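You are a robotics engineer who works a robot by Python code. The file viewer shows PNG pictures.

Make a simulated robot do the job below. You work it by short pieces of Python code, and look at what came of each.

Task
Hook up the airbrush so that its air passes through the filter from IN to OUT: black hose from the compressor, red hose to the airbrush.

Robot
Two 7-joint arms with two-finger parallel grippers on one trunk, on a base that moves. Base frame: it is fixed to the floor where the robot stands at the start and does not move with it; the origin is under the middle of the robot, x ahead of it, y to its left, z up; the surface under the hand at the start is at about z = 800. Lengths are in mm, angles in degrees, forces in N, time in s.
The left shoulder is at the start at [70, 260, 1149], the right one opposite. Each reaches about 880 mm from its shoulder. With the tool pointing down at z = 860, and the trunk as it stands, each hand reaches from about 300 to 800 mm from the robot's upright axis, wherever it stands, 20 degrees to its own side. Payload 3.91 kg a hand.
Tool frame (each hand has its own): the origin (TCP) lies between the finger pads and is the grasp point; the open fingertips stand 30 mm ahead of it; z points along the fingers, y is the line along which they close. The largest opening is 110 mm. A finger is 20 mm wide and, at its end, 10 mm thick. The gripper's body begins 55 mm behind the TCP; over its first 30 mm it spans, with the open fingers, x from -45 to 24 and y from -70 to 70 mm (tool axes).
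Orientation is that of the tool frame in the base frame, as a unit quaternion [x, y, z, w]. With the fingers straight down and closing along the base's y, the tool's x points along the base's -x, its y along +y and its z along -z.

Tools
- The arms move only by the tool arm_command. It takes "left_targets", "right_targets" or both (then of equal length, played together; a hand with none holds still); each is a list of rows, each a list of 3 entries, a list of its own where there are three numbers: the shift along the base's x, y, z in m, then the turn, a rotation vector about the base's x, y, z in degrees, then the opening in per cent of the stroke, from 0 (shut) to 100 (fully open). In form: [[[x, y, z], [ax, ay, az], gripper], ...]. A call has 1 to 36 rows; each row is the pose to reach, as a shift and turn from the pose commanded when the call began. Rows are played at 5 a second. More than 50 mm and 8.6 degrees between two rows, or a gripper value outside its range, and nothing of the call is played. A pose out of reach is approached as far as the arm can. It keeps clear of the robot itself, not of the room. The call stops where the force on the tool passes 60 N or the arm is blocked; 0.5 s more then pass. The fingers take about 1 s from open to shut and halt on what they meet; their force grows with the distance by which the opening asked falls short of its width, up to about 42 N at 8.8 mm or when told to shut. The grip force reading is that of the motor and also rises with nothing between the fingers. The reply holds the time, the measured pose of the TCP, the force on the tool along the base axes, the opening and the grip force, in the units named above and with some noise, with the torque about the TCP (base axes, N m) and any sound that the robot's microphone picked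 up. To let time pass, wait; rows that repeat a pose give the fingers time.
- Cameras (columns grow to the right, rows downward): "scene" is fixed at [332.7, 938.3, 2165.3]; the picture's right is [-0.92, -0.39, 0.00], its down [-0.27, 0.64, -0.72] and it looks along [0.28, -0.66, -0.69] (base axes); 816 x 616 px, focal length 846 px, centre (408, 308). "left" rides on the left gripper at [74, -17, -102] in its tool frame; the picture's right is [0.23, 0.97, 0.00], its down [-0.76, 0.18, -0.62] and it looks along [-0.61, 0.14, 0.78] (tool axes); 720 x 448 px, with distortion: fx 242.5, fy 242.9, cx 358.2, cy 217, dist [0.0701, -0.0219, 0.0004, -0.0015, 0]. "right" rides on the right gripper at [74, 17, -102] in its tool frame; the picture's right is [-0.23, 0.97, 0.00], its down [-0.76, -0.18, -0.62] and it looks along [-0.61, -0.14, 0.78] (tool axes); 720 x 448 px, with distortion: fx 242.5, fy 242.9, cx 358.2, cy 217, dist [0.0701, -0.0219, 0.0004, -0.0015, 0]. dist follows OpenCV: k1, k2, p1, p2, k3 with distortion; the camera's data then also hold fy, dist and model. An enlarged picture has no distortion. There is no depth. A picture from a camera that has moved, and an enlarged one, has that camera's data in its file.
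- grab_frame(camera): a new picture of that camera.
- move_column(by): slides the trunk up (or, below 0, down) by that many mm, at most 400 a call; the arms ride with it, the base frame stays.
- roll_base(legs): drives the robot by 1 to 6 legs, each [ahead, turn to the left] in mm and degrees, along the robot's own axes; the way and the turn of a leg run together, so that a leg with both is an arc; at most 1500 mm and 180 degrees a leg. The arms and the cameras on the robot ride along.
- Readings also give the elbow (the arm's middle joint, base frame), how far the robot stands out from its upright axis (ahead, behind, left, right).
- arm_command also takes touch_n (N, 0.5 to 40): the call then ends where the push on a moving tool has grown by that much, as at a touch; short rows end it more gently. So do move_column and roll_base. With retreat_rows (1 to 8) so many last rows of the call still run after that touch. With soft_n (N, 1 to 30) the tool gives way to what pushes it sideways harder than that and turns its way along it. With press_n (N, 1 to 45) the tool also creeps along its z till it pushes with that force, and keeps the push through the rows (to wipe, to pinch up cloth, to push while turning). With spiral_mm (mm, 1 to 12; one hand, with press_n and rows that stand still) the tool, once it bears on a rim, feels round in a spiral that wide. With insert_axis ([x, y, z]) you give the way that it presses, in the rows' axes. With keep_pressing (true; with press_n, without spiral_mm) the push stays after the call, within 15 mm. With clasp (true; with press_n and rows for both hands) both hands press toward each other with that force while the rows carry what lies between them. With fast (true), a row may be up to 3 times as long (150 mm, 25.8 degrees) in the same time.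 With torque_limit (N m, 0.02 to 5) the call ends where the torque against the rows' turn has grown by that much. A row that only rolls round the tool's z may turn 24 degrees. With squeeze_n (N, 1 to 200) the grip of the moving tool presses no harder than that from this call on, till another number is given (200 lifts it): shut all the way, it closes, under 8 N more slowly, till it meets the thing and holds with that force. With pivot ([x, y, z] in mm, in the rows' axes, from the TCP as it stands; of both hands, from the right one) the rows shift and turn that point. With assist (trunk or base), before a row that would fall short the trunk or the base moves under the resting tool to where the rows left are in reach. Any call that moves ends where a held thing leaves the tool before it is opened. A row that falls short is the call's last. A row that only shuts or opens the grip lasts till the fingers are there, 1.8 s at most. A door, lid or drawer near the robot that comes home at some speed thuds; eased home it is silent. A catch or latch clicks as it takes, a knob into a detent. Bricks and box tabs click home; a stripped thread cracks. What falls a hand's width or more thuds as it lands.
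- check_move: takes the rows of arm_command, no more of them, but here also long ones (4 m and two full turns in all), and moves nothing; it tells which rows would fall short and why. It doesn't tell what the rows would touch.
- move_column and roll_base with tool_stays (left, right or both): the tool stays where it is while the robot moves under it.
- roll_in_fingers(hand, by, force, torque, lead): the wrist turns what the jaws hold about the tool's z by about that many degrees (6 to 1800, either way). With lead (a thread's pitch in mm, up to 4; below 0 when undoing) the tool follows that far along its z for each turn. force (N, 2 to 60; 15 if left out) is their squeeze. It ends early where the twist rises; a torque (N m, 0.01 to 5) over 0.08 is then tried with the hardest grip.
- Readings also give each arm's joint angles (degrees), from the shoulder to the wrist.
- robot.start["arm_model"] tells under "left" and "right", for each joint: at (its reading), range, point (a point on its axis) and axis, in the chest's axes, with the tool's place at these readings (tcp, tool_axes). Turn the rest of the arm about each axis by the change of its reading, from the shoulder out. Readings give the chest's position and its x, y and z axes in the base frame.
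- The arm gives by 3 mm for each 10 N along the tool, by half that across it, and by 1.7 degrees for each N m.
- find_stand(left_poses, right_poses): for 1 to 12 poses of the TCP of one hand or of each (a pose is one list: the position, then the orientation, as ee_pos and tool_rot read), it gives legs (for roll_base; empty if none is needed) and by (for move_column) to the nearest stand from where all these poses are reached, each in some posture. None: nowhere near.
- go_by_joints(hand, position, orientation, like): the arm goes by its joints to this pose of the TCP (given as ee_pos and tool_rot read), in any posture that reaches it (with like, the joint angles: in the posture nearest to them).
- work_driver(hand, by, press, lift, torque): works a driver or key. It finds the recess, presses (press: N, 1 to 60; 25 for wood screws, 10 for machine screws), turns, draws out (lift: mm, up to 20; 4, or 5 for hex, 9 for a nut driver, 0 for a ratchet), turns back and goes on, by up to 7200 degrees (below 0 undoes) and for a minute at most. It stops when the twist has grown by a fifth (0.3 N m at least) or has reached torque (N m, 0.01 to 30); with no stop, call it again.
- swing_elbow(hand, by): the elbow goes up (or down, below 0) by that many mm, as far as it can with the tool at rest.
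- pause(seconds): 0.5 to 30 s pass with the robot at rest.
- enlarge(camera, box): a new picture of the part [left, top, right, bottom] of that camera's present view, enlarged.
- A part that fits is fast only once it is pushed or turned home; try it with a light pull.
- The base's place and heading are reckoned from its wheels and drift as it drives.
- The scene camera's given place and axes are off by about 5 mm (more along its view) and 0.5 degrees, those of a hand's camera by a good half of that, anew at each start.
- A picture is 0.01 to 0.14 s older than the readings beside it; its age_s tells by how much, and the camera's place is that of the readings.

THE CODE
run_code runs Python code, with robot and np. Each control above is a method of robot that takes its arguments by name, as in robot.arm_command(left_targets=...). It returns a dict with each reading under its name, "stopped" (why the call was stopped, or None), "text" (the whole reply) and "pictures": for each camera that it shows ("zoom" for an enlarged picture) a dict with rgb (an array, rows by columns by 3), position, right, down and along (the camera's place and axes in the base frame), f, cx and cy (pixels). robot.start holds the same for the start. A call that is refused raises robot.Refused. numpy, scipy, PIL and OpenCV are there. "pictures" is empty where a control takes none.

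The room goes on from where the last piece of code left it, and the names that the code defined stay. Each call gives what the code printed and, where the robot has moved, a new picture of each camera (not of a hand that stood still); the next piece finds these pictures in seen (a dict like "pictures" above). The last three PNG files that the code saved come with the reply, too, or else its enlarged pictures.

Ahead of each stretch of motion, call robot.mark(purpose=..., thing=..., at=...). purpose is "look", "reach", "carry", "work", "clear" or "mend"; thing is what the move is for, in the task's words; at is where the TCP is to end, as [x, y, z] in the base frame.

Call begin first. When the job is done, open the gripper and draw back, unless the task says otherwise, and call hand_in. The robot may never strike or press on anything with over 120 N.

Request:
begin()

```text
The code runs in /workdir/runs/start0.
time_s: 0.0
left_ee_pos: [612.7, 175.3, 1184.3]
left_tool_rot: [0.0, 1.0, 0.0, 0.0]
left_force: [0.7, 0.1, 0.7]
left_torque: [0.02, 0.02, 0.01]
left_gripper_width: 109.6
left_gripper_force: 0.0
left_joint angles: [132.8, -3.0, -143.6, 50.7, -83.6, 65.9, 125.3]
left_elbow: [364.5, 225.3, 1385.7]
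right_ee_pos: [552.2, -309.3, 1105.7]
right_tool_rot: [0.0, 1.0, -0.001, 0.0]
right_force: [0.5, 0.2, 0.6]
right_torque: [0.01, 0.01, -0.03]
right_gripper_width: 110.1
right_gripper_force: 0.0
right_joint angles: [131.4, 30.1, -122.2, 87.2, -83.6, 35.3, 138.8]
right_elbow: [335.9, -425.7, 1362.5]
trunk travel left (down, up): [-659.0, 281.0]
robot x, y, heading: [0.3, 2.3, 0.1]
stands out: [667.0, 284.0, 324.0, 511.0]
chest position: [0.5, -0.7, 1148.3]
chest axes: [[1.0, 0.0, -0.0002], [0.0, 1.0, 0.0001], [0.0002, -0.0001, 1.0]]
at 0 s; pictures: scene, right, left
```

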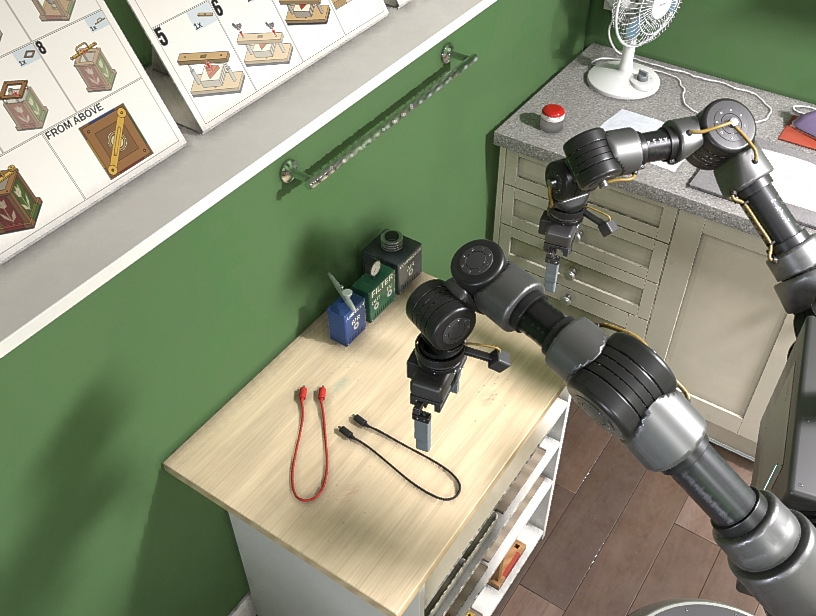

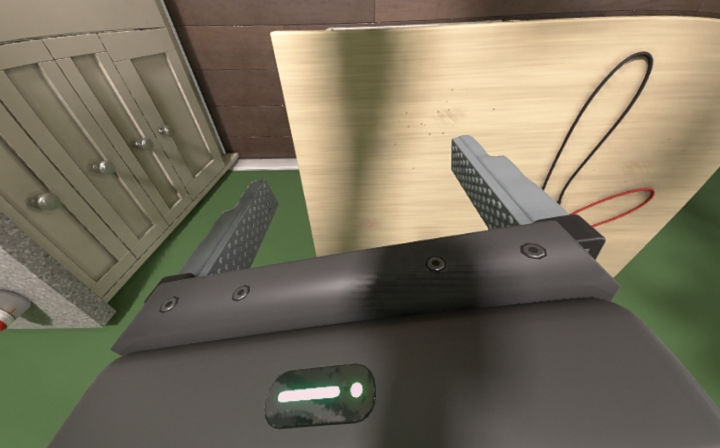

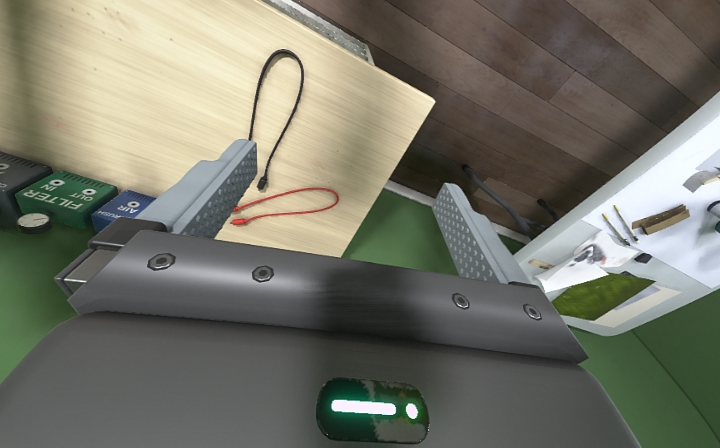

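```python
import numpy as np, cv2
from PIL import Image
print(robot.start.keys())
for k,v in robot.start['pictures'].items():
    print(k,{a:b for a,b in v.items() if a!='rgb'})
print(robot.start['arm_model'])
z1=robot.enlarge(camera='scene',box=[310,220,446,356])
z2=robot.enlarge(camera='scene',box=[280,370,416,472])
z3=robot.enlarge(camera='left',box=[0,140,170,250])
print(z1['text'])
```

```text
dict_keys(['stopped', 'text', 'time_s', 'left_ee_pos', 'left_tool_rot', 'left_force', 'left_torque', 'left_gripper_width', 'left_gripper_force', 'left_joint angles', 'left_elbow', 'right_ee_pos', 'right_tool_rot', 'right_force', 'right_torque', 'right_gripper_width', 'right_gripper_force', 'right_joint angles', 'right_elbow', 'trunk travel left (down, up)', 'robot x, y, heading', 'stands out', 'chest position', 'chest axes', 'pictures', 'arm_model'])
scene {'position': array([ 332.7,  938.3, 2165.3]), 'right': array([-0.9213, -0.3888,  0.    ]), 'down': array([-0.2697,  0.6392, -0.7202]), 'along': array([ 0.28  , -0.6636, -0.6938]), 'f': 846.2, 'cx': 408.0, 'cy': 308.0, 'age_s': 0.075}
right {'position': array([ 479.5, -292.7, 1208.8]), 'right': array([2.265e-01, 9.740e-01, 2.000e-04]), 'down': array([ 0.7614, -0.1772,  0.6236]), 'along': array([ 0.6074, -0.1411, -0.7817]), 'f': 242.5, 'cx': 358.2, 'cy': 217.0, 'fy': 242.9, 'dist': array([ 0.0701, -0.0219,  0.0004, -0.0015,  0.    ]), 'model': 'radial', 'age_s': 0.076}
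left {'position': array([ 538.9,  158.3, 1285.7]), 'right': array([-2.254e-01,  9.742e-01, -8.000e-04]), 'down': array([0.7622, 0.1768, 0.6227]), 'along': array([ 0.6068,  0.1398, -0.7824]), 'f': 242.5, 'cx': 358.2, 'cy': 217.0, 'fy': 242.9, 'dist': array([ 0.0701, -0.0219,  0.0004, -0.0015,  0.    ]), 'model': 'radial', 'age_s': 0.079}
{'left': {'at': [132.77, -3.03, -143.63, 50.72, -83.65, 65.86, 125.29], 'range': [[-66.0, 170.0], [-23.0, 147.0], [-147.0, 147.0], [2.0, 144.0], [-84.0, 84.0], [-115.0, 115.0], [-172.0, 172.0]], 'point': [[69.8, 187.9, 0.1], [69.8, 260.3, 0.1], [153.0, 254.3, 77.1], [363.3, 222.0, 237.8], [572.4, 118.2, 255.7], [613.3, 175.9, 224.0], [613.4, 175.9, 169.0]], 'axis': [[0.0, -1.0, 0.0001], [-0.6793, 0.0001, 0.7339], [-0.7329, 0.0527, -0.6783], [0.434, 0.8041, -0.4064], [-0.2356, -0.3341, -0.9126], [-0.8162, 0.5777, -0.0008], [-0.0008, 0.0003, 1.0]], 'slides': [False, False, False, False, False, False, False], 'tcp': [613.5, 175.9, 34.0], 'tool_axes': [[-1.0, 0.0, -0.0008], [0.0, 1.0, -0.0003], [0.0008, -0.0003, -1.0]]}, 'right': {'at': [131.43, 30.12, -122.2, 87.16, -83.65, 35.27, 138.84], 'range': [[-66.0, 170.0], [-23.0, 147.0], [-147.0, 147.0], [2.0, 144.0], [-84.0, 84.0], [-115.0, 115.0], [-172.0, 172.0]], 'point': [[69.8, -187.7, 0.1], [69.8, -260.0, 0.1], [143.4, -317.0, 65.1], [336.0, -427.2, 213.1], [518.0, -280.0, 210.1], [551.7, -309.4, 146.8], [551.7, -309.4, 91.8]], 'axis': [[0.0, -1.0, 0.0001], [0.6618, -0.0001, -0.7497], [0.6485, -0.5017, 0.5725], [-0.3595, 0.4611, 0.8113], [0.6144, -0.5374, 0.5777], [0.6582, 0.7528, 0.0002], [0.0003, 0.0, -1.0]], 'slides': [False, False, False, False, False, False, False], 'tcp': [551.8, -309.4, -43.2], 'tool_axes': [[-1.0, 0.0, -0.0003], [0.0, 1.0, 0.0], [0.0003, 0.0, -1.0]]}}
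4.53 times; it has an f, cx and cy of its own
at 0 s; pictures: 002_zoom.png, 003_zoom.png, 004_zoom.png
```

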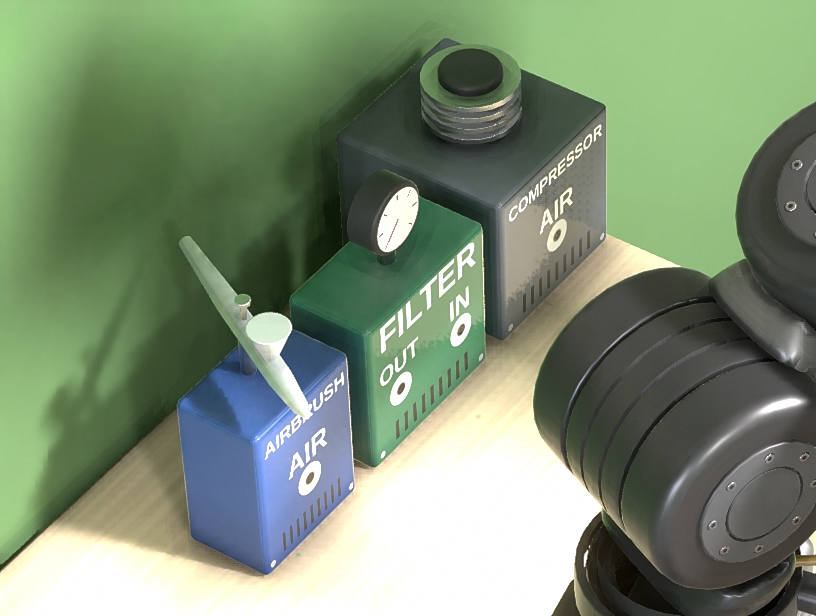

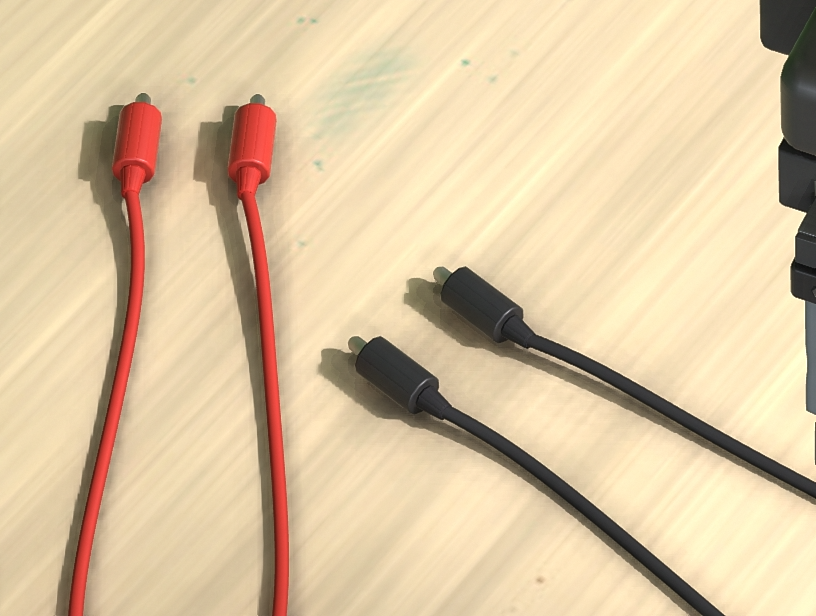

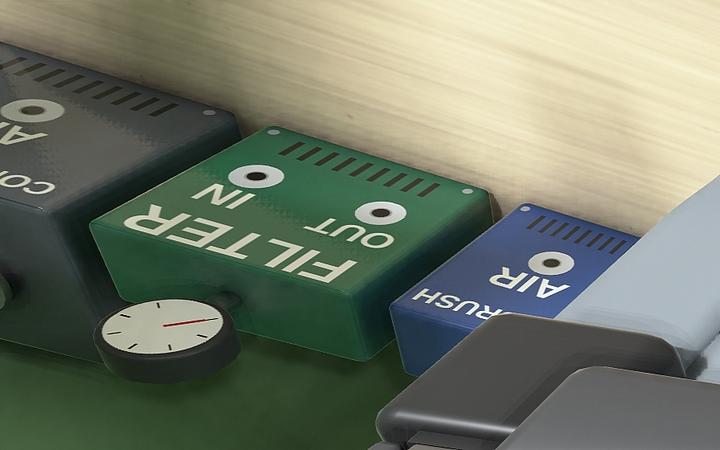

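```python
from scipy.spatial.transform import Rotation as R
def ray(c,u,v):
    if 'dist' in c and c.get('dist') is not None and np.any(c['dist']):
        K=np.array([[c['f'],0,c['cx']],[0,c.get('fy',c['f']),c['cy']],[0,0,1.]])
        x,y=cv2.undistortPoints(np.array([[[u,v]]],float),K,np.array(c['dist'],float))[0,0]
    else:
        x=(u-c['cx'])/c['f']; y=(v-c['cy'])/c.get('fy',c['f'])
    d=x*np.array(c['right'])+y*np.array(c['down'])+np.array(c['along'])
    return np.array(c['position'],float), d/np.linalg.norm(d)
def proj(c,P):
    d=np.array(P,float)-c['position']
    p=np.array([d@c['right'],d@c['down'],d@c['along']])
    if 'dist' in c and c.get('dist') is not None and np.any(c['dist']):
        K=np.array([[c['f'],0,c['cx']],[0,c.get('fy',c['f']),c['cy']],[0,0,1.]])
        return cv2.projectPoints(p[None],np.zeros(3),np.zeros(3),K,np.array(c['dist'],float))[0][0,0]
    return np.array([c['cx']+c['f']*p[0]/p[2],c['cy']+c.get('fy',c['f'])*p[1]/p[2]])
def tri(*rs):
    A=np.zeros((3,3));b=np.zeros(3)
    for o,d in rs:
        M=np.eye(3)-np.outer(d,d);A+=M;b+=M@o
    P=np.linalg.solve(A,b)
    return P,[round(float(np.linalg.norm(np.cross(P-o,d))),2) for o,d in rs]
def onz(c,u,v,z):
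    o,d=ray(c,u,v);return o+d*(z-o[2])/d[2]
np.set_printoptions(precision=2,suppress=True)
Z1=z1['pictures']['zoom'];Z2=z2['pictures']['zoom'];Z3=z3['pictures']['zoom']
print({a:b for a,b in Z1.items() if a!='rgb'});print({a:b for a,b in Z3.items() if a!='rgb'})
for n,a,b in [('comp',(557,236),(32,110)),('in',(460,331),(256,176)),('out',(401,388),(381,213)),('brush',(310,478),(551,263)),
  ('fscrew1',(481.5,357),(273,132)),('fscrew2',(383,454),(468,191)),('bs1',(351,486),(524,209)),('cs2',(511,327),(209,112))]:
    print(n,tri(ray(Z1,*a),ray(Z3,*b)))
z4=robot.enlarge(camera='left',box=[215,160,315,240])
z5=robot.enlarge(camera='left',box=[200,30,360,240])
z6=robot.enlarge(camera='scene',box=[270,370,480,520])
```

```text
{'position': array([ 332.7,  938.3, 2165.3]), 'right': array([-0.92, -0.39,  0.  ]), 'down': array([-0.27,  0.64, -0.72]), 'along': array([ 0.28, -0.66, -0.69]), 'f': 3832.9, 'cx': 543.9, 'cy': 398.6, 'age_s': 0.075}
{'position': array([ 538.9,  158.3, 1285.7]), 'right': array([-0.23,  0.97, -0.  ]), 'down': array([0.76, 0.18, 0.62]), 'along': array([ 0.61,  0.14, -0.78]), 'f': 1031.1, 'cx': 1464.7, 'cy': 314.8, 'age_s': 0.079}
comp (array([ 898.1 , -422.56,  863.09]), [1.79, 1.79])
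in (array([ 917.12, -343.2 ,  859.3 ]), [2.89, 2.89])
out (array([ 928.83, -296.39,  856.88]), [2.75, 2.75])
brush (array([ 946.12, -227.14,  852.54]), [3.54, 3.54])
fscrew1 (array([ 912.16, -357.35,  830.59]), [2.53, 2.53])
fscrew2 (array([ 932.9 , -281.31,  823.84]), [3.13, 3.13])
bs1 (array([ 939.07, -256.8 ,  822.54]), [3.78, 3.78])
cs2 (array([ 907.03, -383.14,  830.62]), [2.15, 2.15])
at 0 s; pictures: 005_zoom.png, 006_zoom.png, 007_zoom.png
```

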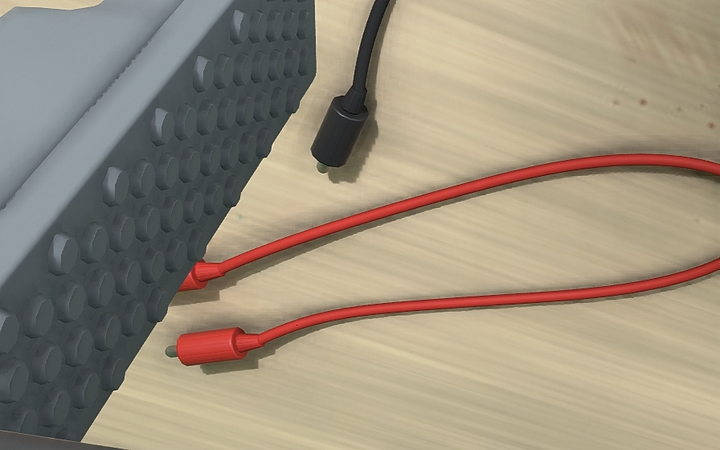

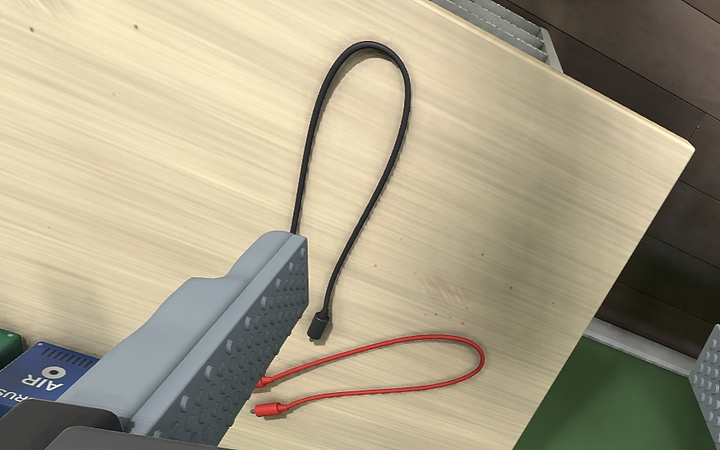

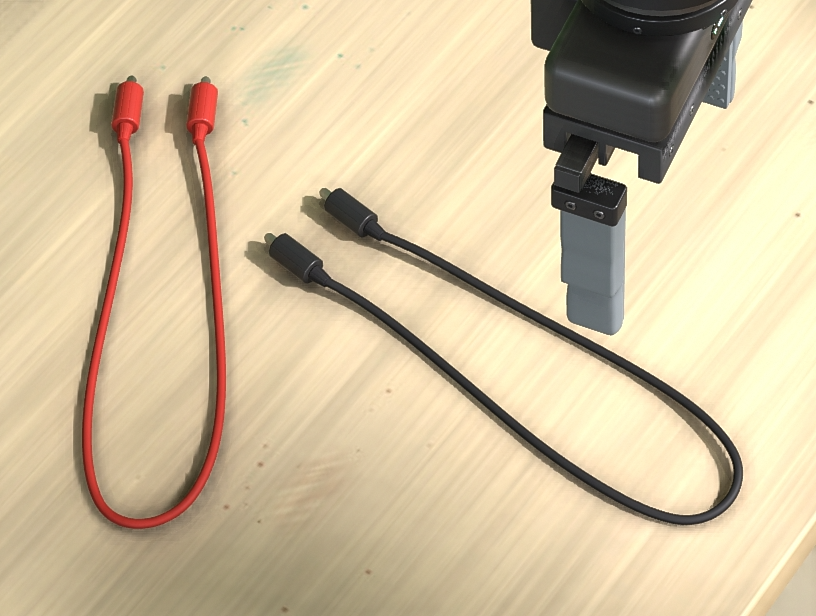

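```python
Z4=z4['pictures']['zoom'];Z5=z5['pictures']['zoom'];Z6=z6['pictures']['zoom']
S=robot.start['pictures']['scene'];L0=robot.start['pictures']['left'];R0=robot.start['pictures']['right']
print('box bottoms scene')
for n,p in [('brush FL',(267,575)),('brush FR',(354,497)),('brush BL',(191,540)),('filt FL',(374,466)),('filt FR',(485,367)),('comp FL',(502,339)),('comp FR',(606,244))]:
    print(n,onz(Z1,*p,800))
print('left')
for n,p in [('brush FR',(525,202)),('filt FL',(487,191)),('filt FR',(270,125)),('comp FL',(231,112))]:
    print(n,onz(Z3,*p,800))
print('plugs scene')
for n,a,b,c in [('redL',(144,97),(141,112),(134,172)),('redR',(258,97),(256,112),(249,172)),('blk1',(436,271),(453,281),(511,325)),('blk2',(351,341),(368,351),(427,396))]:
    print(n,onz(Z2,*a,808),onz(Z2,*b,808),onz(Z2,*c,808))
print('left cam')
print('redL',onz(Z4,166,351,808),onz(Z4,180,350,808),onz(Z4,240,343,808))
print('blk2',onz(Z4,321,172,808),onz(Z4,326,157,808),onz(Z4,349,107,808))
print('table corners',onz(S,164,465,800),onz(S,400,616,800),onz(S,569,388,800),onz(S,424,272,800))
print(onz(L0,435,99,800),onz(R0,271,32,800))
print(tri(ray(S,164,465),ray(L0,435,99)))
for p in [(130,525),(85,440),(222,400),(690,521),(738,470),(540,450),(550,325)]: print(onz(Z6,*p,803))
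print('black loop tri', tri(ray(Z6,725,510),ray(L0,283,50),ray(R0,647,54)))
print('red loop tri', tri(ray(Z6,135,524),ray(L0,338,200),ray(R0,654,191)))
```

```text
box bottoms scene
brush FL [ 960.27 -200.03  800.  ]
brush FR [ 943.62 -265.3   800.  ]
brush BL [1005.29 -206.87  800.  ]
filt FL [ 943.58 -289.13  800.  ]
filt FR [ 920.97 -377.44  800.  ]
comp FL [ 921.27 -400.37  800.  ]
comp FR [ 899.46 -490.53  800.  ]
left
brush FR [ 955.47 -280.3   800.  ]
filt FL [ 952.35 -298.34  800.  ]
filt FR [ 933.3  -395.38  800.  ]
comp FL [ 929.31 -411.59  800.  ]
plugs scene
redL [990.63 -56.45 808.  ] [988.35 -49.9  808.  ] [977.73 -24.74 808.  ]
redR [953.69 -72.04 808.  ] [951.19 -65.58 808.  ] [940.98 -40.25 808.  ]
blk1 [862.31 -25.94 808.  ] [855.11 -24.28 808.  ] [828.96 -14.82 808.  ]
blk2 [875.68  12.27 808.  ] [868.55  13.85 808.  ] [842.14  23.14 808.  ]
left cam
redL [999.53 -66.23 808.  ] [997.48 -60.   808.  ] [987.08 -33.31 808.  ]
blk2 [885.28   4.13 808.  ] [877.43   6.25 808.  ] [851.56  15.55 808.  ]
table corners [1150.5   223.99  800.  ] [604.84 328.06 800.  ] [ 474.65 -275.14  800.  ] [ 896.92 -499.03  800.  ]
[616.83 319.68 800.  ] [ 469.53 -407.34  800.  ]
(array([ 752.97,  326.46, 1110.45]), [206.85, 206.85])
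[860.45 192.12 803.  ]
[903.94 157.38 803.  ]
[852.38 109.82 803.  ]
[612.11  84.87 803.  ]
[600.87  48.49 803.  ]
[694.74  75.47 803.  ]
[719.38   3.81 803.  ]
black loop tri (array([602.9 ,  64.08, 810.95]), [12.2, 12.68, 5.65])
red loop tri (array([861.58, 188.57, 806.36]), [4.96, 8.57, 3.69])
at 0 s; pictures: none, as the robot has not moved
```

```python
def onplane(c,u,v,P0,n):
    o,d=ray(c,u,v);return o+d*((np.array(P0)-o)@n)/(d@n)
a=np.radians(-12.5);nx=np.array([np.cos(a),np.sin(a),0]);ny=np.array([-np.sin(a),np.cos(a),0])
for n,P0,pts in [('brush',onz(Z1,310,537,800),[(310,478),(256,440),(346,355),(274,564),(351,486)]),('filt',onz(Z1,430,417,800),[(401,388),(460,331),(367,335),(483,226),(383,454),(481.5,357)]),('comp',onz(Z1,555,291,800),[(557,236),(499,210),(606,104),(511,327),(602,237)])]:
    print(n,P0,[onplane(Z1,*p,P0,nx) for p in pts])
print()
for n,P0,pts in [('brush',onz(Z3,580,218,800),[(551,263),(524,209),(391,306)]),('filt',onz(Z3,375,155,800),[(381,213),(256,176),(468,191),(273,132),(358,307),(91,224)]),('comp',onz(Z3,120,78,800),[(32,110),(209,112),(50,211)])]:
    print(n,P0,[onplane(Z3,*p,P0,nx) for p in pts])
# gauge, airbrush
print('gauge',tri(ray(Z1,397,220),ray(Z3,160,326)))
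def toolR(yaw,tilt):
    return R.from_euler('z',yaw,degrees=True)*R.from_euler('y',-tilt,degrees=True)*R.from_quat([0,1,0,0])
print(toolR(0,30).as_matrix())
def pose(p,yaw,tilt): return list(map(float,p))+list(map(float,toolR(yaw,tilt).as_quat()))
for tilt in (20,30):
    rp=[pose((840,-22,832),-20,tilt),pose((855,15,832),-20,tilt),pose((890,-445,865),-12,tilt),pose((910,-362,865),-12,tilt)]
    lp=[pose((988,-35,832),-69,tilt),pose((950,-50,832),-69,tilt),pose((920,-315,865),-12,tilt),pose((935,-240,865),-12,tilt)]
    print(tilt,'both',robot.find_stand(left_poses=lp,right_poses=rp)['text'])
    print('right',robot.find_stand(right_poses=rp+lp)['text'])
    print('left',robot.find_stand(left_poses=rp+lp)['text'])
robot.enlarge(camera='scene',box=[400,316,816,616]);robot.enlarge(camera='right',box=[200,0,720,300])
```

```text
brush [ 951.96 -231.61  800.  ] [array([ 951.38, -234.24,  839.16]), array([ 959.52, -197.53,  895.37]), array([ 944.4 , -265.72,  896.88]), array([ 958.09, -203.95,  804.9 ]), array([ 944.64, -264.61,  808.04])]
filt [ 932.04 -332.46  800.  ] [array([ 937.02, -310.01,  838.48]), array([ 926.22, -358.74,  839.58]), array([ 942.46, -285.46,  893.83]), array([ 921.69, -379.15,  895.54]), array([ 940.6 , -293.88,  805.33]), array([ 922.33, -376.25,  807.65])]
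comp [ 910.18 -445.42  800.  ] [array([ 909.81, -447.06,  837.59]), array([ 920.84, -397.31,  891.85]), array([ 900.34, -489.79,  897.26]), array([ 918.79, -406.56,  804.14]), array([ 900.77, -487.87,  806.73])]

brush [ 960.12 -253.7   800.  ] [array([ 962.04, -245.07,  837.93]), array([ 955.07, -276.51,  806.43]), array([ 954.73, -278.02,  893.84])]
filt [ 940.98 -349.03  800.  ] [array([ 947.24, -320.77,  837.72]), array([ 935.93, -371.81,  838.63]), array([ 950.9 , -304.26,  804.45]), array([ 932.26, -388.34,  806.54]), array([ 954.33, -288.78,  898.21]), array([ 931.76, -390.62,  894.62])]
comp [ 920.22 -457.15  800.  ] [array([ 919.54, -460.22,  837.53]), array([ 928.84, -418.24,  803.78]), array([ 930.9 , -408.98,  891.52])]
gauge (array([ 941.27, -325.69,  938.96]), [2.92, 2.92])
[[-0.87  0.    0.5 ]
 [ 0.    1.    0.  ]
 [-0.5   0.   -0.87]]
20 both legs: None
by: None
right legs: [[0.0, 18.4], [237.2, 0.0], [0.0, 11.6]]
by: -100.0
left legs: [[0.0, -18.4], [237.2, 0.0], [0.0, -41.6]]
by: 0.0
30 both legs: None
by: None
right legs: [[0.0, 33.7], [270.4, 0.0], [0.0, -3.7]]
by: -100.0
left legs: [[0.0, -18.4], [237.2, 0.0], [0.0, -41.6]]
by: 0.0
at 0 s; pictures: scene, 014_zoom.png, 015_zoom.png
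```

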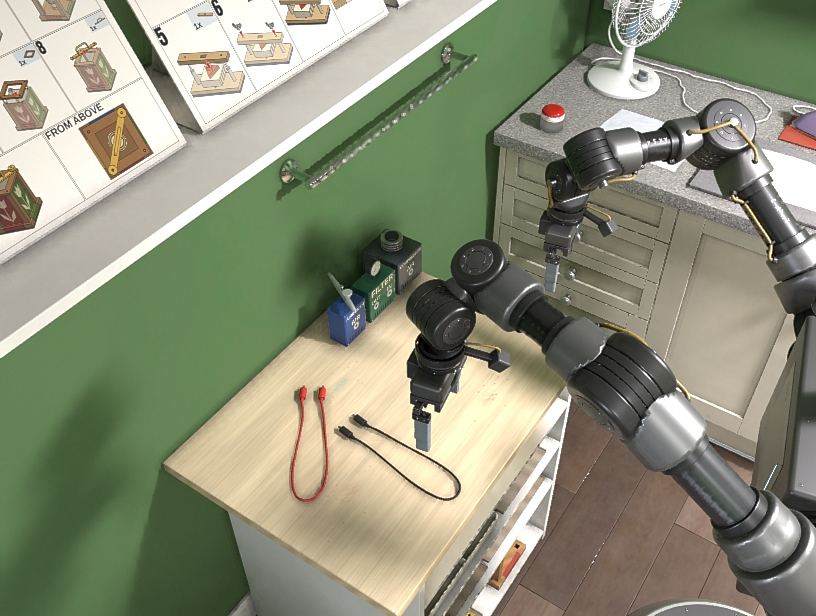

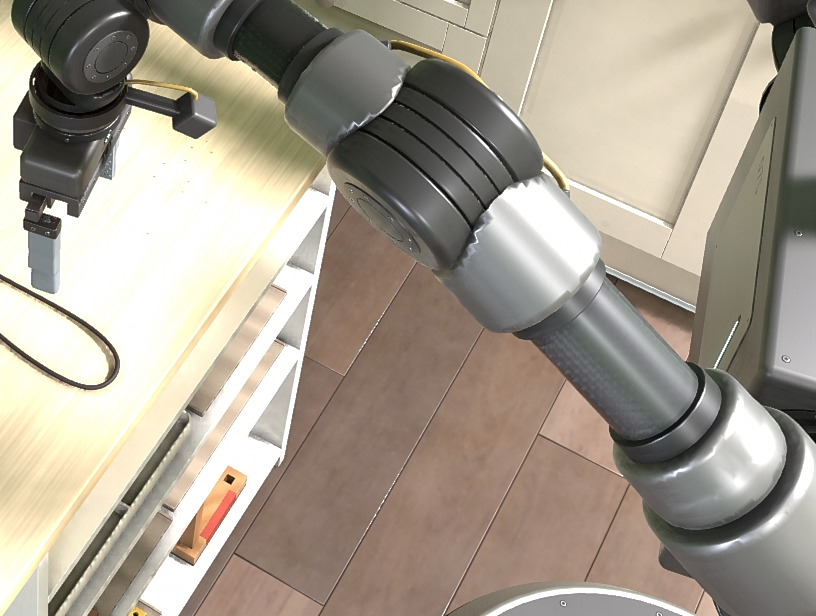

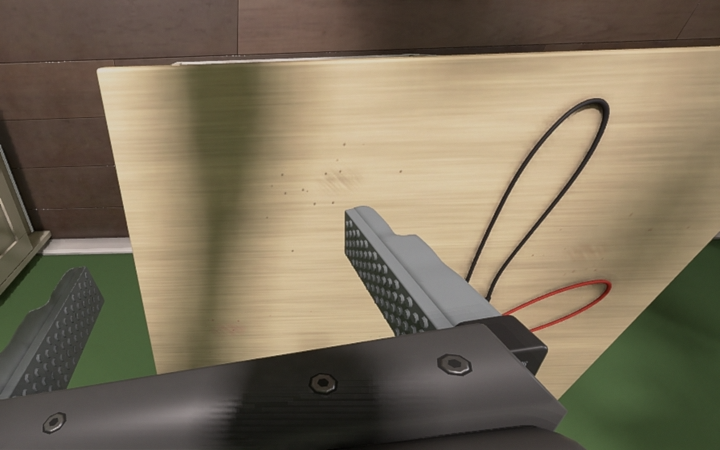

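```python
from scipy.optimize import least_squares
AM=robot.start['arm_model']
def fk(h,q,all=False):
    m=AM[h];Rm=np.eye(3);t=np.zeros(3);pts=[]
    for i in range(7):
        ax=np.array(m['axis'][i]);ax=ax/np.linalg.norm(ax);p=np.array(m['point'][i])
        pts.append(Rm@p+t)
        Ri=R.from_rotvec(ax*np.radians(q[i]-m['at'][i])).as_matrix()
        t=t+Rm@(p-Ri@p);Rm=Rm@Ri
    out=(Rm@np.array(m['tcp'])+t, Rm@np.array(m['tool_axes']).T)
    return out+(pts,) if all else out
def ik(h,P,Rt,q0,base,zc,margin=3):
    Rb=R.from_euler('z',base[2],degrees=True).as_matrix()
    Pc=Rb.T@(np.array(P,float)-np.array([base[0],base[1],zc]));Rc=Rb.T@Rt.as_matrix()
    rg=np.array(AM[h]['range']);lo=rg[:,0]+margin;hi=rg[:,1]-margin
    q0=np.clip(q0,lo+.1,hi-.1)
    def f(q):
        p,Rm=fk(h,q)
        return np.r_[p-Pc,R.from_matrix(Rm@Rc.T).as_rotvec()*200,0.005*(q-q0)]
    s=least_squares(f,q0,bounds=(lo,hi),max_nfev=60)
    r=f(s.x)
    return s.x,np.linalg.norm(r[:6])
print('base rim',[onz(S,*p,z) for z in (200,300) for p in [(630,614),(680,601),(740,611)]])
print('cabinet floor',onz(S,543,553,0),onz(S,612,426,0),onz(S,755,475,0), onz(S,570,400,760))
tilt=30
tasks={'b1':((838,-22,832),-20),'b2':((853,14,832),-20),'comp':((885,-450,862),-12),'in':((902,-363,862),-12),
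 'r1':((988,-35,832),-69),'r2':((951,-50,832),-69),'out':((913,-313,862),-12),'brush':((928,-238,862),-12)}
import time
t0=time.time()
for base,zc in [((230,-25,-12),1148),((230,-25,-12),1050),((230,-25,-12),1000),((210,-100,-35),1100),((250,60,15),1050)]:
    print(base,zc)
    for h in ('left','right'):
        s=''
        for k,(p,y) in tasks.items():
            q,e=ik(h,p,toolR(y,tilt),np.array(AM[h]['at']),base,zc)
            s+=f' {k}:{e:.0f}/{q[3]:.0f}'
        print('  ',h,s)
print(time.time()-t0)
```

```text
base rim [array([ 210.71, -162.44,  200.  ]), array([ 104.48, -243.68,  200.  ]), array([ -34.96, -274.45,  200.  ]), array([ 216.92, -106.43,  300.  ]), array([ 116.09, -183.54,  300.  ]), array([ -16.25, -212.74,  300.  ])]
cabinet floor [ 464.52 -358.89    0.  ] [ 388.01 -883.4     0.  ] [ -58.49 -866.83    0.  ] [ 467.93 -278.51  760.  ]
(230, -25, -12) 1148
   left  b1:0/102 b2:0/104 comp:117/42 in:61/38 r1:0/52 r2:0/65 out:32/35 brush:0/18
   right  b1:10/50 b2:22/64 comp:0/73 in:0/72 r1:108/39 r2:82/43 out:0/68 brush:0/59
(230, -25, -12) 1050
   left  b1:0/107 b2:0/109 comp:117/43 in:64/38 r1:0/58 r2:0/70 out:36/35 brush:0/19
   right  b1:20/56 b2:35/57 comp:0/76 in:0/74 r1:109/45 r2:85/52 out:0/70 brush:0/62
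(230, -25, -12) 1000
   left  b1:0/108 b2:0/109 comp:119/43 in:68/37 r1:0/58 r2:0/70 out:41/33 brush:10/34
   right  b1:26/56 b2:38/57 comp:0/75 in:0/73 r1:113/49 r2:89/56 out:0/69 brush:0/60
(210, -100, -35) 1100
   left  b1:0/129 b2:0/127 comp:0/41 in:0/66 r1:0/84 r2:0/94 out:0/75 brush:0/87
   right  b1:155/76 b2:182/76 comp:17/31 in:35/33 r1:276/63 r2:249/66 out:55/39 brush:88/48
(250, 60, 15) 1050
   left  b1:14/65 b2:0/64 comp:332/73 in:267/70 r1:80/39 r2:66/43 out:232/68 brush:182/64
   right  b1:100/104 b2:97/94 comp:0/97 in:0/104 r1:10/5 r2:39/5 out:0/106 brush:0/106
11.113168954849243
at 0 s; pictures: none, as the robot has not moved
```

```python
def best(h,p,Rt,base,zc,margin=8):
    out=[]
    for q0 in [AM[h]['at'],[60,30,-60,80,-30,40,60],[90,30,-100,70,-50,50,100],[40,20,0,80,0,0,0]]:
        q,e=ik(h,p,Rt,np.array(q0,float),base,zc,margin);out.append((e,q))
        if e<1: break
    return min(out,key=lambda x:x[0])
for Lg,turn,zc in [(225,-40,1148),(230,-50,1148),(235,-60,1148)]:
    th=np.radians(turn);r=Lg/th
    base=(r*np.sin(th),r*(1-np.cos(th)),turn)
    print(np.array(base),zc,'Xp',0.98*base[0]-0.199*base[1])
    for k,(p,y) in tasks.items():
        e,q=best('left',p,toolR(y,tilt),base,zc)
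        print('   ',k,round(e,1),q.round(0))
Pw=onz(S,164,465,800);nw=np.array([.98,-.199,0])
print('rail mounts',onplane(S,290,172,Pw,nw),onplane(S,447,53,Pw,nw),'shelf at wall',onplane(S,0,357,Pw,nw))
```

```text
[207.16 -75.4  -40.  ] 1148 Xp 218.02480509236915
    b1 0.0 [ 111.   65. -139.  128.  -52.  -40.  162.]
    b2 0.0 [ 113.   74. -139.  126.  -50.  -37.  151.]
    comp 0.0 [  92.   -5. -121.   35.  -64.   -3.  164.]
    in 0.0 [  89.   15. -100.   63.  -73.  -25.  164.]
    r1 0.0 [ 107.   65. -139.   85.  -27.   14.   87.]
    r2 0.0 [ 109.   67. -139.   94.  -28.    7.   89.]
    out 0.4 [ 87.  24. -94.  72. -76. -30. 164.]
    brush 0.0 [  36.   14.  -13.   93.   10. -102.   25.]
[201.9  -94.15 -50.  ] 1148 Xp 216.5964139633624
    b1 0.0 [ 120.   93. -139.  133.  -63.  -41.  152.]
    b2 0.0 [ 119.  104. -132.  130.  -64.  -38.  139.]
    comp 0.0 [ 47.  10. -16.  76. -16. -99.  61.]
    in 0.0 [  38.   18.  -17.   91.   12. -104.   34.]
    r1 0.0 [ 118.   87. -139.   88.  -40.   11.   75.]
    r2 0.0 [ 121.   90. -139.   97.  -42.    4.   78.]
    out 0.0 [  33.   20.   -9.   97.   11. -105.   30.]
    brush 0.0 [  26.   21.    3.  105.   10. -106.   21.]
[ 194.34 -112.2   -60.  ] 1148 Xp 212.78520966453553
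    b1 0.0 [ 111.  121. -118.  134.  -69.  -38.  136.]
    b2 0.0 [ 108.  126. -114.  129.  -64.  -33.  124.]
    comp 0.0 [  37.   23.  -14.   91.   14. -105.   38.]
    in 2.1 [  26.   22.    5.  103.    0. -107.   37.]
    r1 0.0 [ 110.  107. -118.   86.  -55.   10.   62.]
    r2 0.0 [ 110.  110. -117.   96.  -55.    4.   67.]
    out 4.0 [  21.   22.   14.  108.    0. -107.   30.]
    brush 5.0 [  17.   20.   28.  113.    0. -107.   18.]
rail mounts [1062.1  -211.32 1232.11] [ 951.19 -757.52 1240.37] shelf at wall [1187.92  408.31 1277.6 ]
at 0 s; pictures: none, as the robot has not moved
```

```python
def rod(ax,a):
    K=np.array([[0,-ax[2],ax[1]],[ax[2],0,-ax[0]],[-ax[1],ax[0],0]]);return np.eye(3)+np.sin(a)*K+(1-np.cos(a))*K@K
AX={h:np.array(AM[h]['axis'])/np.linalg.norm(AM[h]['axis'],axis=1)[:,None] for h in AM}
def fkJ(h,q):
    m=AM[h];Rm=np.eye(3);t=np.zeros(3);ps=[];axs=[]
    for i in range(7):
        p=np.array(m['point'][i]);ps.append(Rm@p+t);axs.append(Rm@AX[h][i])
        Ri=rod(AX[h][i],np.radians(q[i]-m['at'][i]));t=t+Rm@(p-Ri@p);Rm=Rm@Ri
    P=Rm@np.array(m['tcp'])+t;ps=np.array(ps);axs=np.array(axs)
    J=np.vstack([np.cross(axs,P-ps).T,axs.T*200])*np.pi/180
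    return P,Rm@np.array(m['tool_axes']).T,J,ps
def ikm(h,P,Rt,q0,base,zc,it=80):
    Rb=rod([0,0,1],np.radians(base[2]));Pc=Rb.T@(np.array(P,float)-[base[0],base[1],zc]);Rc=Rb.T@Rt.as_matrix()
    rg=np.array(AM[h]['range']);q=np.array(q0,float)
    for k in range(it):
        p,Rm,J,ps=fkJ(h,q);e=np.r_[Pc-p,R.from_matrix(Rc@Rm.T).as_rotvec()*200]
        Ji=J.T@np.linalg.inv(J@J.T+0.05*np.eye(6));dq=Ji@e
        g=np.exp(-(q-rg[:,0])/10)-np.exp(-(rg[:,1]-q)/10)
        n=np.linalg.svd(J)[2][-1]
        if k<it-8: dq+=n*np.clip(n@g*15,-3,3)
        dq*=min(1,10/np.abs(dq).max());q=np.clip(q+dq,rg[:,0],rg[:,1])
    p,Rm,J,ps=fkJ(h,q);e=np.linalg.norm(np.r_[Pc-p,R.from_matrix(Rc@Rm.T).as_rotvec()*200])
    mg=np.minimum(q-rg[:,0],rg[:,1]-q).min()
    return q,e,mg,(Rb@ps.T).T+[base[0],base[1],zc]
def score(h,keys,base,zc,tilt):
    o=[]
    for k in keys:
        p,y=tasks[k];q,e,mg,_=ikm(h,p,toolR(y,tilt),AM[h]['at'],base,zc,50)
        o.append(round(mg) if e<1 else -round(e))
    return o
t0=time.time()
for yb in (-25,-100,-175,-250):
    xb=(218+0.199*yb)/0.98
    for hd in (-12,-25,-38):
        for zc in (1148,1250):
            print((round(xb),yb,hd),zc,'L',score('left',tasks,(xb,yb,hd),zc,30), 'R',score('right',['b1','b2','comp','in'],(xb,yb,hd),zc,30) if yb>-30 else '')
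print(time.time()-t0)
```

```text
(217, -25, -12) 1148 L [17, 22, -221, -135, 30, 33, -101, -70] R [-9, -76, 33, 29]
(217, -25, -12) 1250 L [30, 34, -218, -119, 15, 32, -108, -71] R [1, -77, 37, 37]
(217, -25, -25) 1148 L [7, 14, -121, -55, 34, 35, 5, 17] R [-208, -293, 24, 14]
(217, -25, -25) 1250 L [23, 29, -116, -98, 34, 35, -59, 23] R [-195, -278, 16, 4]
(217, -25, -38) 1148 L [-3, 9, -110, 13, 35, 35, 11, 8] R [-362, -427, -125, -119]
(217, -25, -38) 1250 L [18, 27, -152, 21, 35, 35, 22, 20] R [-354, -420, -146, -132]
(202, -100, -12) 1148 L [25, 31, -155, -89, 29, 33, -70, 15] R 
(202, -100, -12) 1250 L [37, 37, -131, -93, 16, 32, -71, 9] R 
(202, -100, -25) 1148 L [19, 27, -67, 15, 34, 34, 17, 18] R 
(202, -100, -25) 1250 L [34, 36, -105, 6, 33, 34, 23, 28] R 
(202, -100, -38) 1148 L [17, 20, 14, 10, 34, 35, 8, 8] R 
(202, -100, -38) 1250 L [29, 30, 16, 21, 35, 35, 20, 19] R 
(187, -175, -12) 1148 L [34, 35, -94, 1, 26, 32, 15, 26] R 
(187, -175, -12) 1250 L [36, 36, -101, -61, -2, 30, 9, 24] R 
(187, -175, -25) 1148 L [29, 32, 11, 17, 33, 34, 18, 19] R 
(187, -175, -25) 1250 L [36, 36, -13, 28, 32, 34, 28, 28] R 
(187, -175, -38) 1148 L [20, 24, 10, 7, 34, 34, 8, 11] R 
(187, -175, -38) 1250 L [30, 33, 22, 20, 34, 35, 19, 21] R 
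(172, -250, -12) 1148 L [35, 35, -36, 19, 13, 30, 26, 29] R 
(172, -250, -12) 1250 L [36, 36, -66, 16, -16, 25, 24, 35] R 
(172, -250, -25) 1148 L [32, 35, 17, 18, 30, 33, 19, 23] R 
(172, -250, -25) 1250 L [35, 35, 26, 27, 29, 33, 28, 31] R 
(172, -250, -38) 1148 L [26, 29, 8, 8, 33, 33, 11, 18] R 
(172, -250, -38) 1250 L [32, 30, 20, 19, 33, 34, 21, 27] R 
12.306281805038452
at 0 s; pictures: none, as the robot has not moved
```

```python
zz=robot.enlarge(camera='scene',box=[0,0,400,302])
for p in [(145,68),(150,62)]: print(onplane(S,*p,Pw,nw))
for z in (1400,1450,1500,1550,1600):
    P=onz(S,0,357,z);Q=onz(S,300,140,z);print(z,P,P@nw,Q,Q@nw)
```

```text
[1116.32   55.68 1568.55]
[1114.14   44.93 1573.17]
1400 [1070.    481.39 1400.  ] 952.8027906486963 [ 959.5   -91.08 1400.  ] 958.4315616104581
1450 [1021.83  511.24 1450.  ] 899.6551040781555 [ 918.55  -23.82 1450.  ] 904.9161257284213
1500 [ 973.66  541.09 1500.  ] 846.5074175076148 [ 877.6    43.43 1500.  ] 851.400689846384
1550 [ 925.49  570.94 1550.  ] 793.3597309370742 [ 836.64  110.68 1550.  ] 797.8852539643473
1600 [ 877.32  600.79 1600.  ] 740.2120443665335 [ 795.69  177.94 1600.  ] 744.3698180823104
at 0 s; pictures: 017_zoom.png
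```

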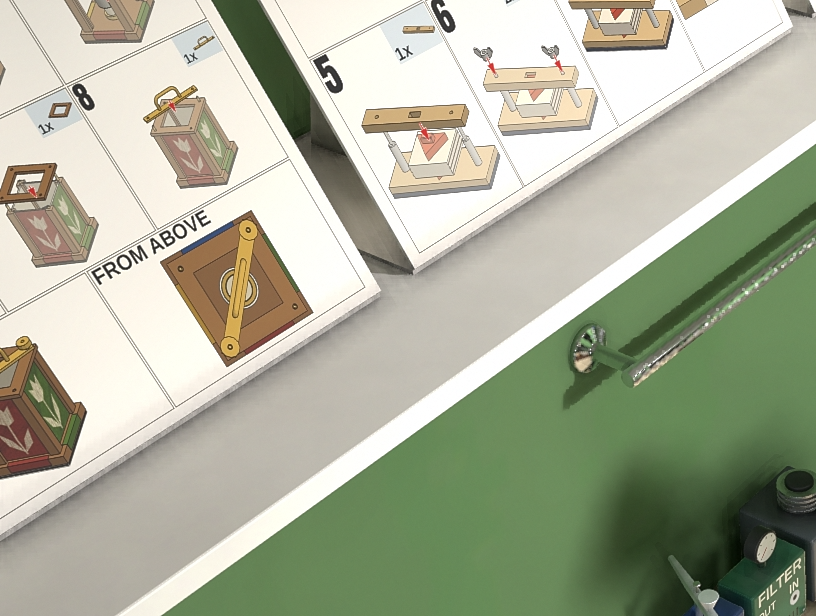

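```python
robot.mark(purpose='reach',thing='black hose',at=[783,-357,1184])
r=robot.roll_base(legs=[[80,-38],[150,0]])
print(r['text'])
```

```text
time_s: 3.8
left_ee_pos: [791.1, -348.6, 1182.3]
left_tool_rot: [0.32, 0.947, -0.001, 0.0]
left_force: [0.0, 0.4, -0.2]
left_torque: [-0.06, 0.01, 0.02]
left_gripper_width: 109.6
left_gripper_force: 0.1
left_joint angles: [132.7, -3.1, -143.8, 50.6, -83.6, 66.0, 125.2]
left_elbow: [618.9, -161.4, 1386.1]
right_ee_pos: [447.6, -696.6, 1106.4]
right_tool_rot: [0.319, 0.948, -0.001, 0.001]
right_force: [-0.7, -0.4, -0.4]
right_torque: [-0.04, -0.02, 0.01]
right_gripper_width: 110.1
right_gripper_force: 0.1
right_joint angles: [131.4, 30.1, -122.2, 87.1, -83.7, 35.3, 138.8]
right_elbow: [207.3, -660.4, 1364.2]
trunk travel left (down, up): [-659.0, 281.0]
robot x, y, heading: [197.4, -117.2, -37.4]
stands out: [666.0, 284.0, 324.0, 511.0]
chest position: [196.4, -116.4, 1148.9]
chest axes: [[0.7957, -0.6057, 0.0007], [0.6057, 0.7957, 0.0001], [-0.0006, 0.0004, 1.0]]
at 4 s; pictures: scene, right, left
```

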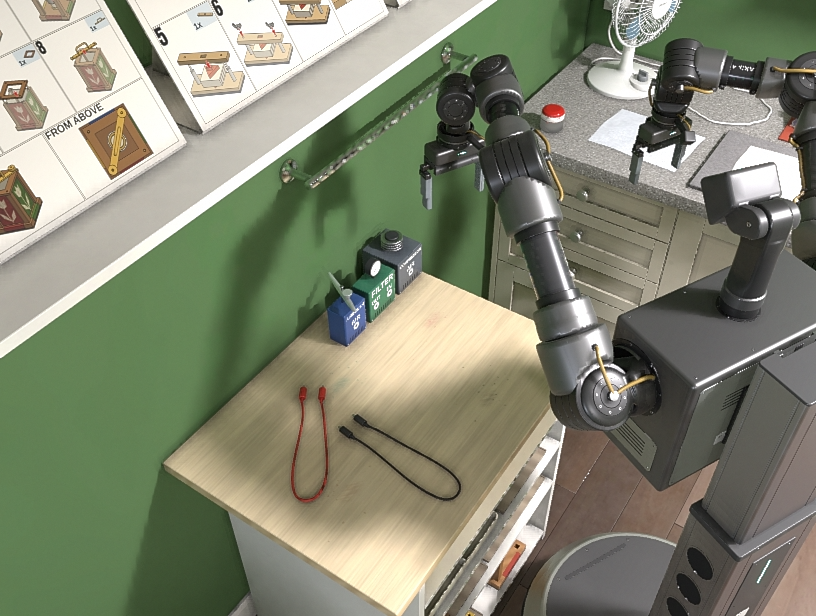

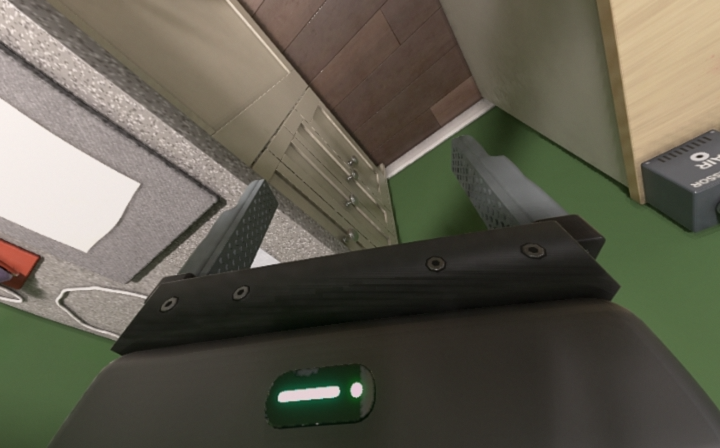

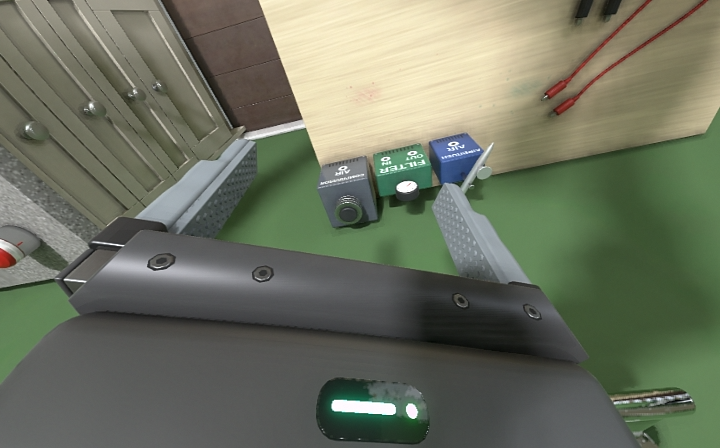

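```python
cur=r
def zoom(cam,box): return robot.enlarge(camera=cam,box=[int(round(x)) for x in box])['pictures']['zoom']
A1=zoom('left',[310,110,500,228]);A2=zoom('left',[520,0,700,125]);A3=zoom('right',[620,110,720,210])
rA=r
```

```text
at 4 s; pictures: 020_zoom.png, 021_zoom.png, 022_zoom.png
```

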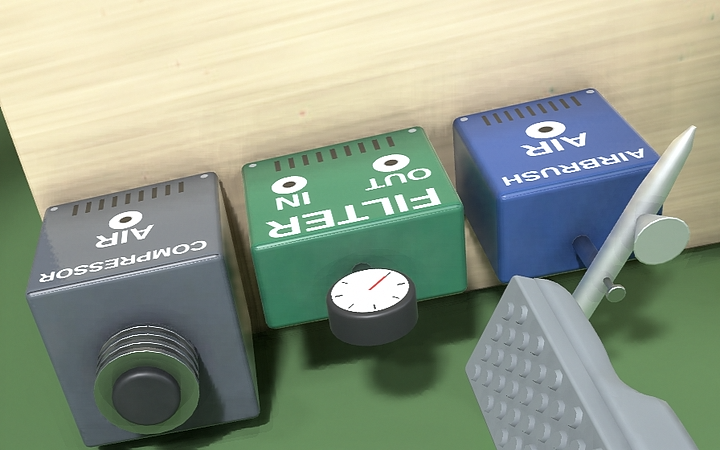

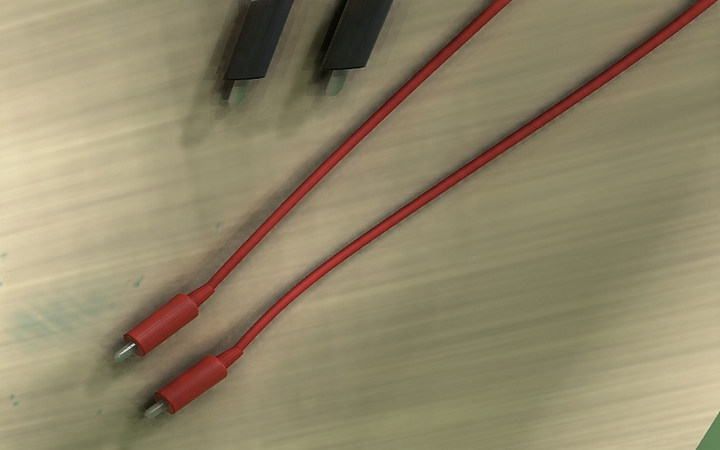

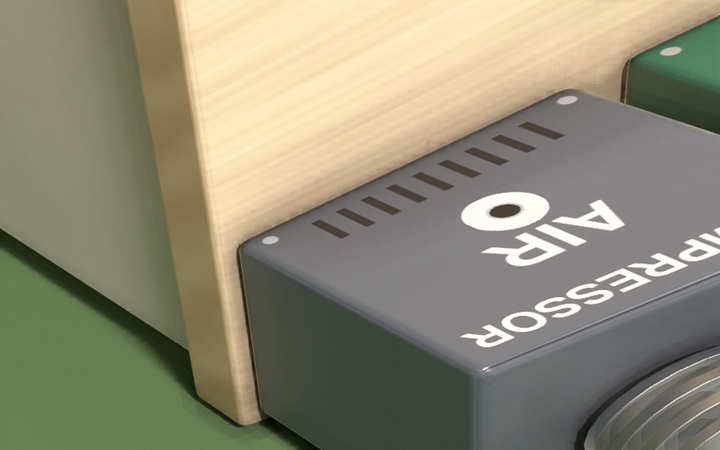

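```python
print('comp L/R',tri(ray(A1,126,220),ray(A3,504,211)))
print('cs1 L/R',tri(ray(A1,53,209),ray(A3,269,240)),'cs2',tri(ray(A1,204,176),ray(A3,566,100)),'fs1',tri(ray(A1,252,165),ray(A3,671,51)))
for n,a,b,c in [('comp',(557,236),(32,110),(126,220)),('in',(460,331),(256,176),(289,184)),('out',(401,388),(381,213),(391,163)),('brush',(310,478),(551,263),(545,130)),
  ('fscrew1',(481.5,357),(273,132),(252,165)),('fscrew2',(383,454),(468,191),(412,130)),('bs1',(351,486),(524,209),(464,120)),('cs2',(511,327),(209,112),(204,176))]:
    print(n,'L0/A',tri(ray(Z3,*b),ray(A1,*c)),'S/A',tri(ray(Z1,*a),ray(A1,*c)))
print('redL tip',tri(ray(Z4,166,351),ray(A2,147,414)),'blk2 tip',tri(ray(Z4,321,172),ray(A2,332,93)))
for n,pts in [('r1',[(147,414),(163,404),(220,365)]),('r2',[(116,358),(133,346),(190,304)]),('b1',[(235,103),(244,80)]),('b2',[(332,93),(342,70)])]:
    print(n,[onz(A2,*p,808) for p in pts])
print('airbrush tip',tri(ray(A1,694,128),ray(Z1,186,238)), tri(ray(A1,694,128),ray(Z1,308,415)))
print('gauge',tri(ray(A1,371,289),ray(Z3,160,326)))
```

```text
comp L/R (array([ 915.1 , -436.92,  846.06]), [2.08, 2.08])
cs1 L/R (array([ 906.26, -479.26,  814.53]), [2.38, 2.38]) cs2 (array([ 922.82, -395.46,  814.34]), [2.08, 2.08]) fs1 (array([ 927.31, -369.41,  815.04]), [2.0, 2.0])
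comp L0/A (array([ 909.29, -437.15,  854.49]), [3.61, 3.61]) S/A (array([ 910.1 , -437.17,  849.08]), [4.84, 4.84])
in L0/A (array([ 925.79, -354.11,  853.88]), [2.82, 2.82]) S/A (array([ 927.56, -353.62,  846.74]), [4.15, 4.15])
out L0/A (array([ 936.31, -304.51,  853.29]), [2.63, 2.63]) S/A (array([ 937.38, -303.36,  847.56]), [4.1, 4.1])
brush L0/A (array([ 950.95, -232.06,  852.72]), [2.26, 2.26]) S/A (array([ 952.49, -229.97,  846.05]), [3.93, 3.93])
fscrew1 L0/A (array([ 922.88, -370.9 ,  822.  ]), [2.84, 2.84]) S/A (array([ 923.89, -370.63,  815.28]), [4.47, 4.47])
fscrew2 L0/A (array([ 939.6 , -288.47,  821.1 ]), [2.44, 2.44]) S/A (array([ 940.87, -287.22,  814.49]), [3.99, 3.99])
bs1 L0/A (array([ 944.88, -262.84,  821.75]), [2.55, 2.55]) S/A (array([ 946.61, -261.08,  814.02]), [4.25, 4.25])
cs2 L0/A (array([ 917.81, -396.62,  822.02]), [3.24, 3.24]) S/A (array([ 918.61, -396.41,  816.23]), [4.61, 4.61])
redL tip (array([988.83, -60.13, 820.96]), [1.36, 1.36]) blk2 tip (array([877.51,   8.08, 819.89]), [0.72, 0.72])
r1 [array([997.79, -52.13, 808.  ]), array([995.6 , -44.67, 808.  ]), array([986.24, -19.  , 808.  ])]
r2 [array([961.05, -67.14, 808.  ]), array([958.36, -59.41, 808.  ]), array([948.8, -34.4, 808. ])]
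b1 [array([869.04, -20.91, 808.  ]), array([861.72, -18.06, 808.  ])]
b2 [array([882.2 ,  16.83, 808.  ]), array([874.93,  19.57, 808.  ])]
airbrush tip (array([ 954.59, -204.13,  983.11]), [43.73, 43.73]) (array([ 931.46, -192.77,  929.81]), [3.51, 3.51])
gauge (array([ 945.79, -331.38,  938.82]), [2.67, 2.67])
at 4 s; pictures: none, as the robot has not moved
```

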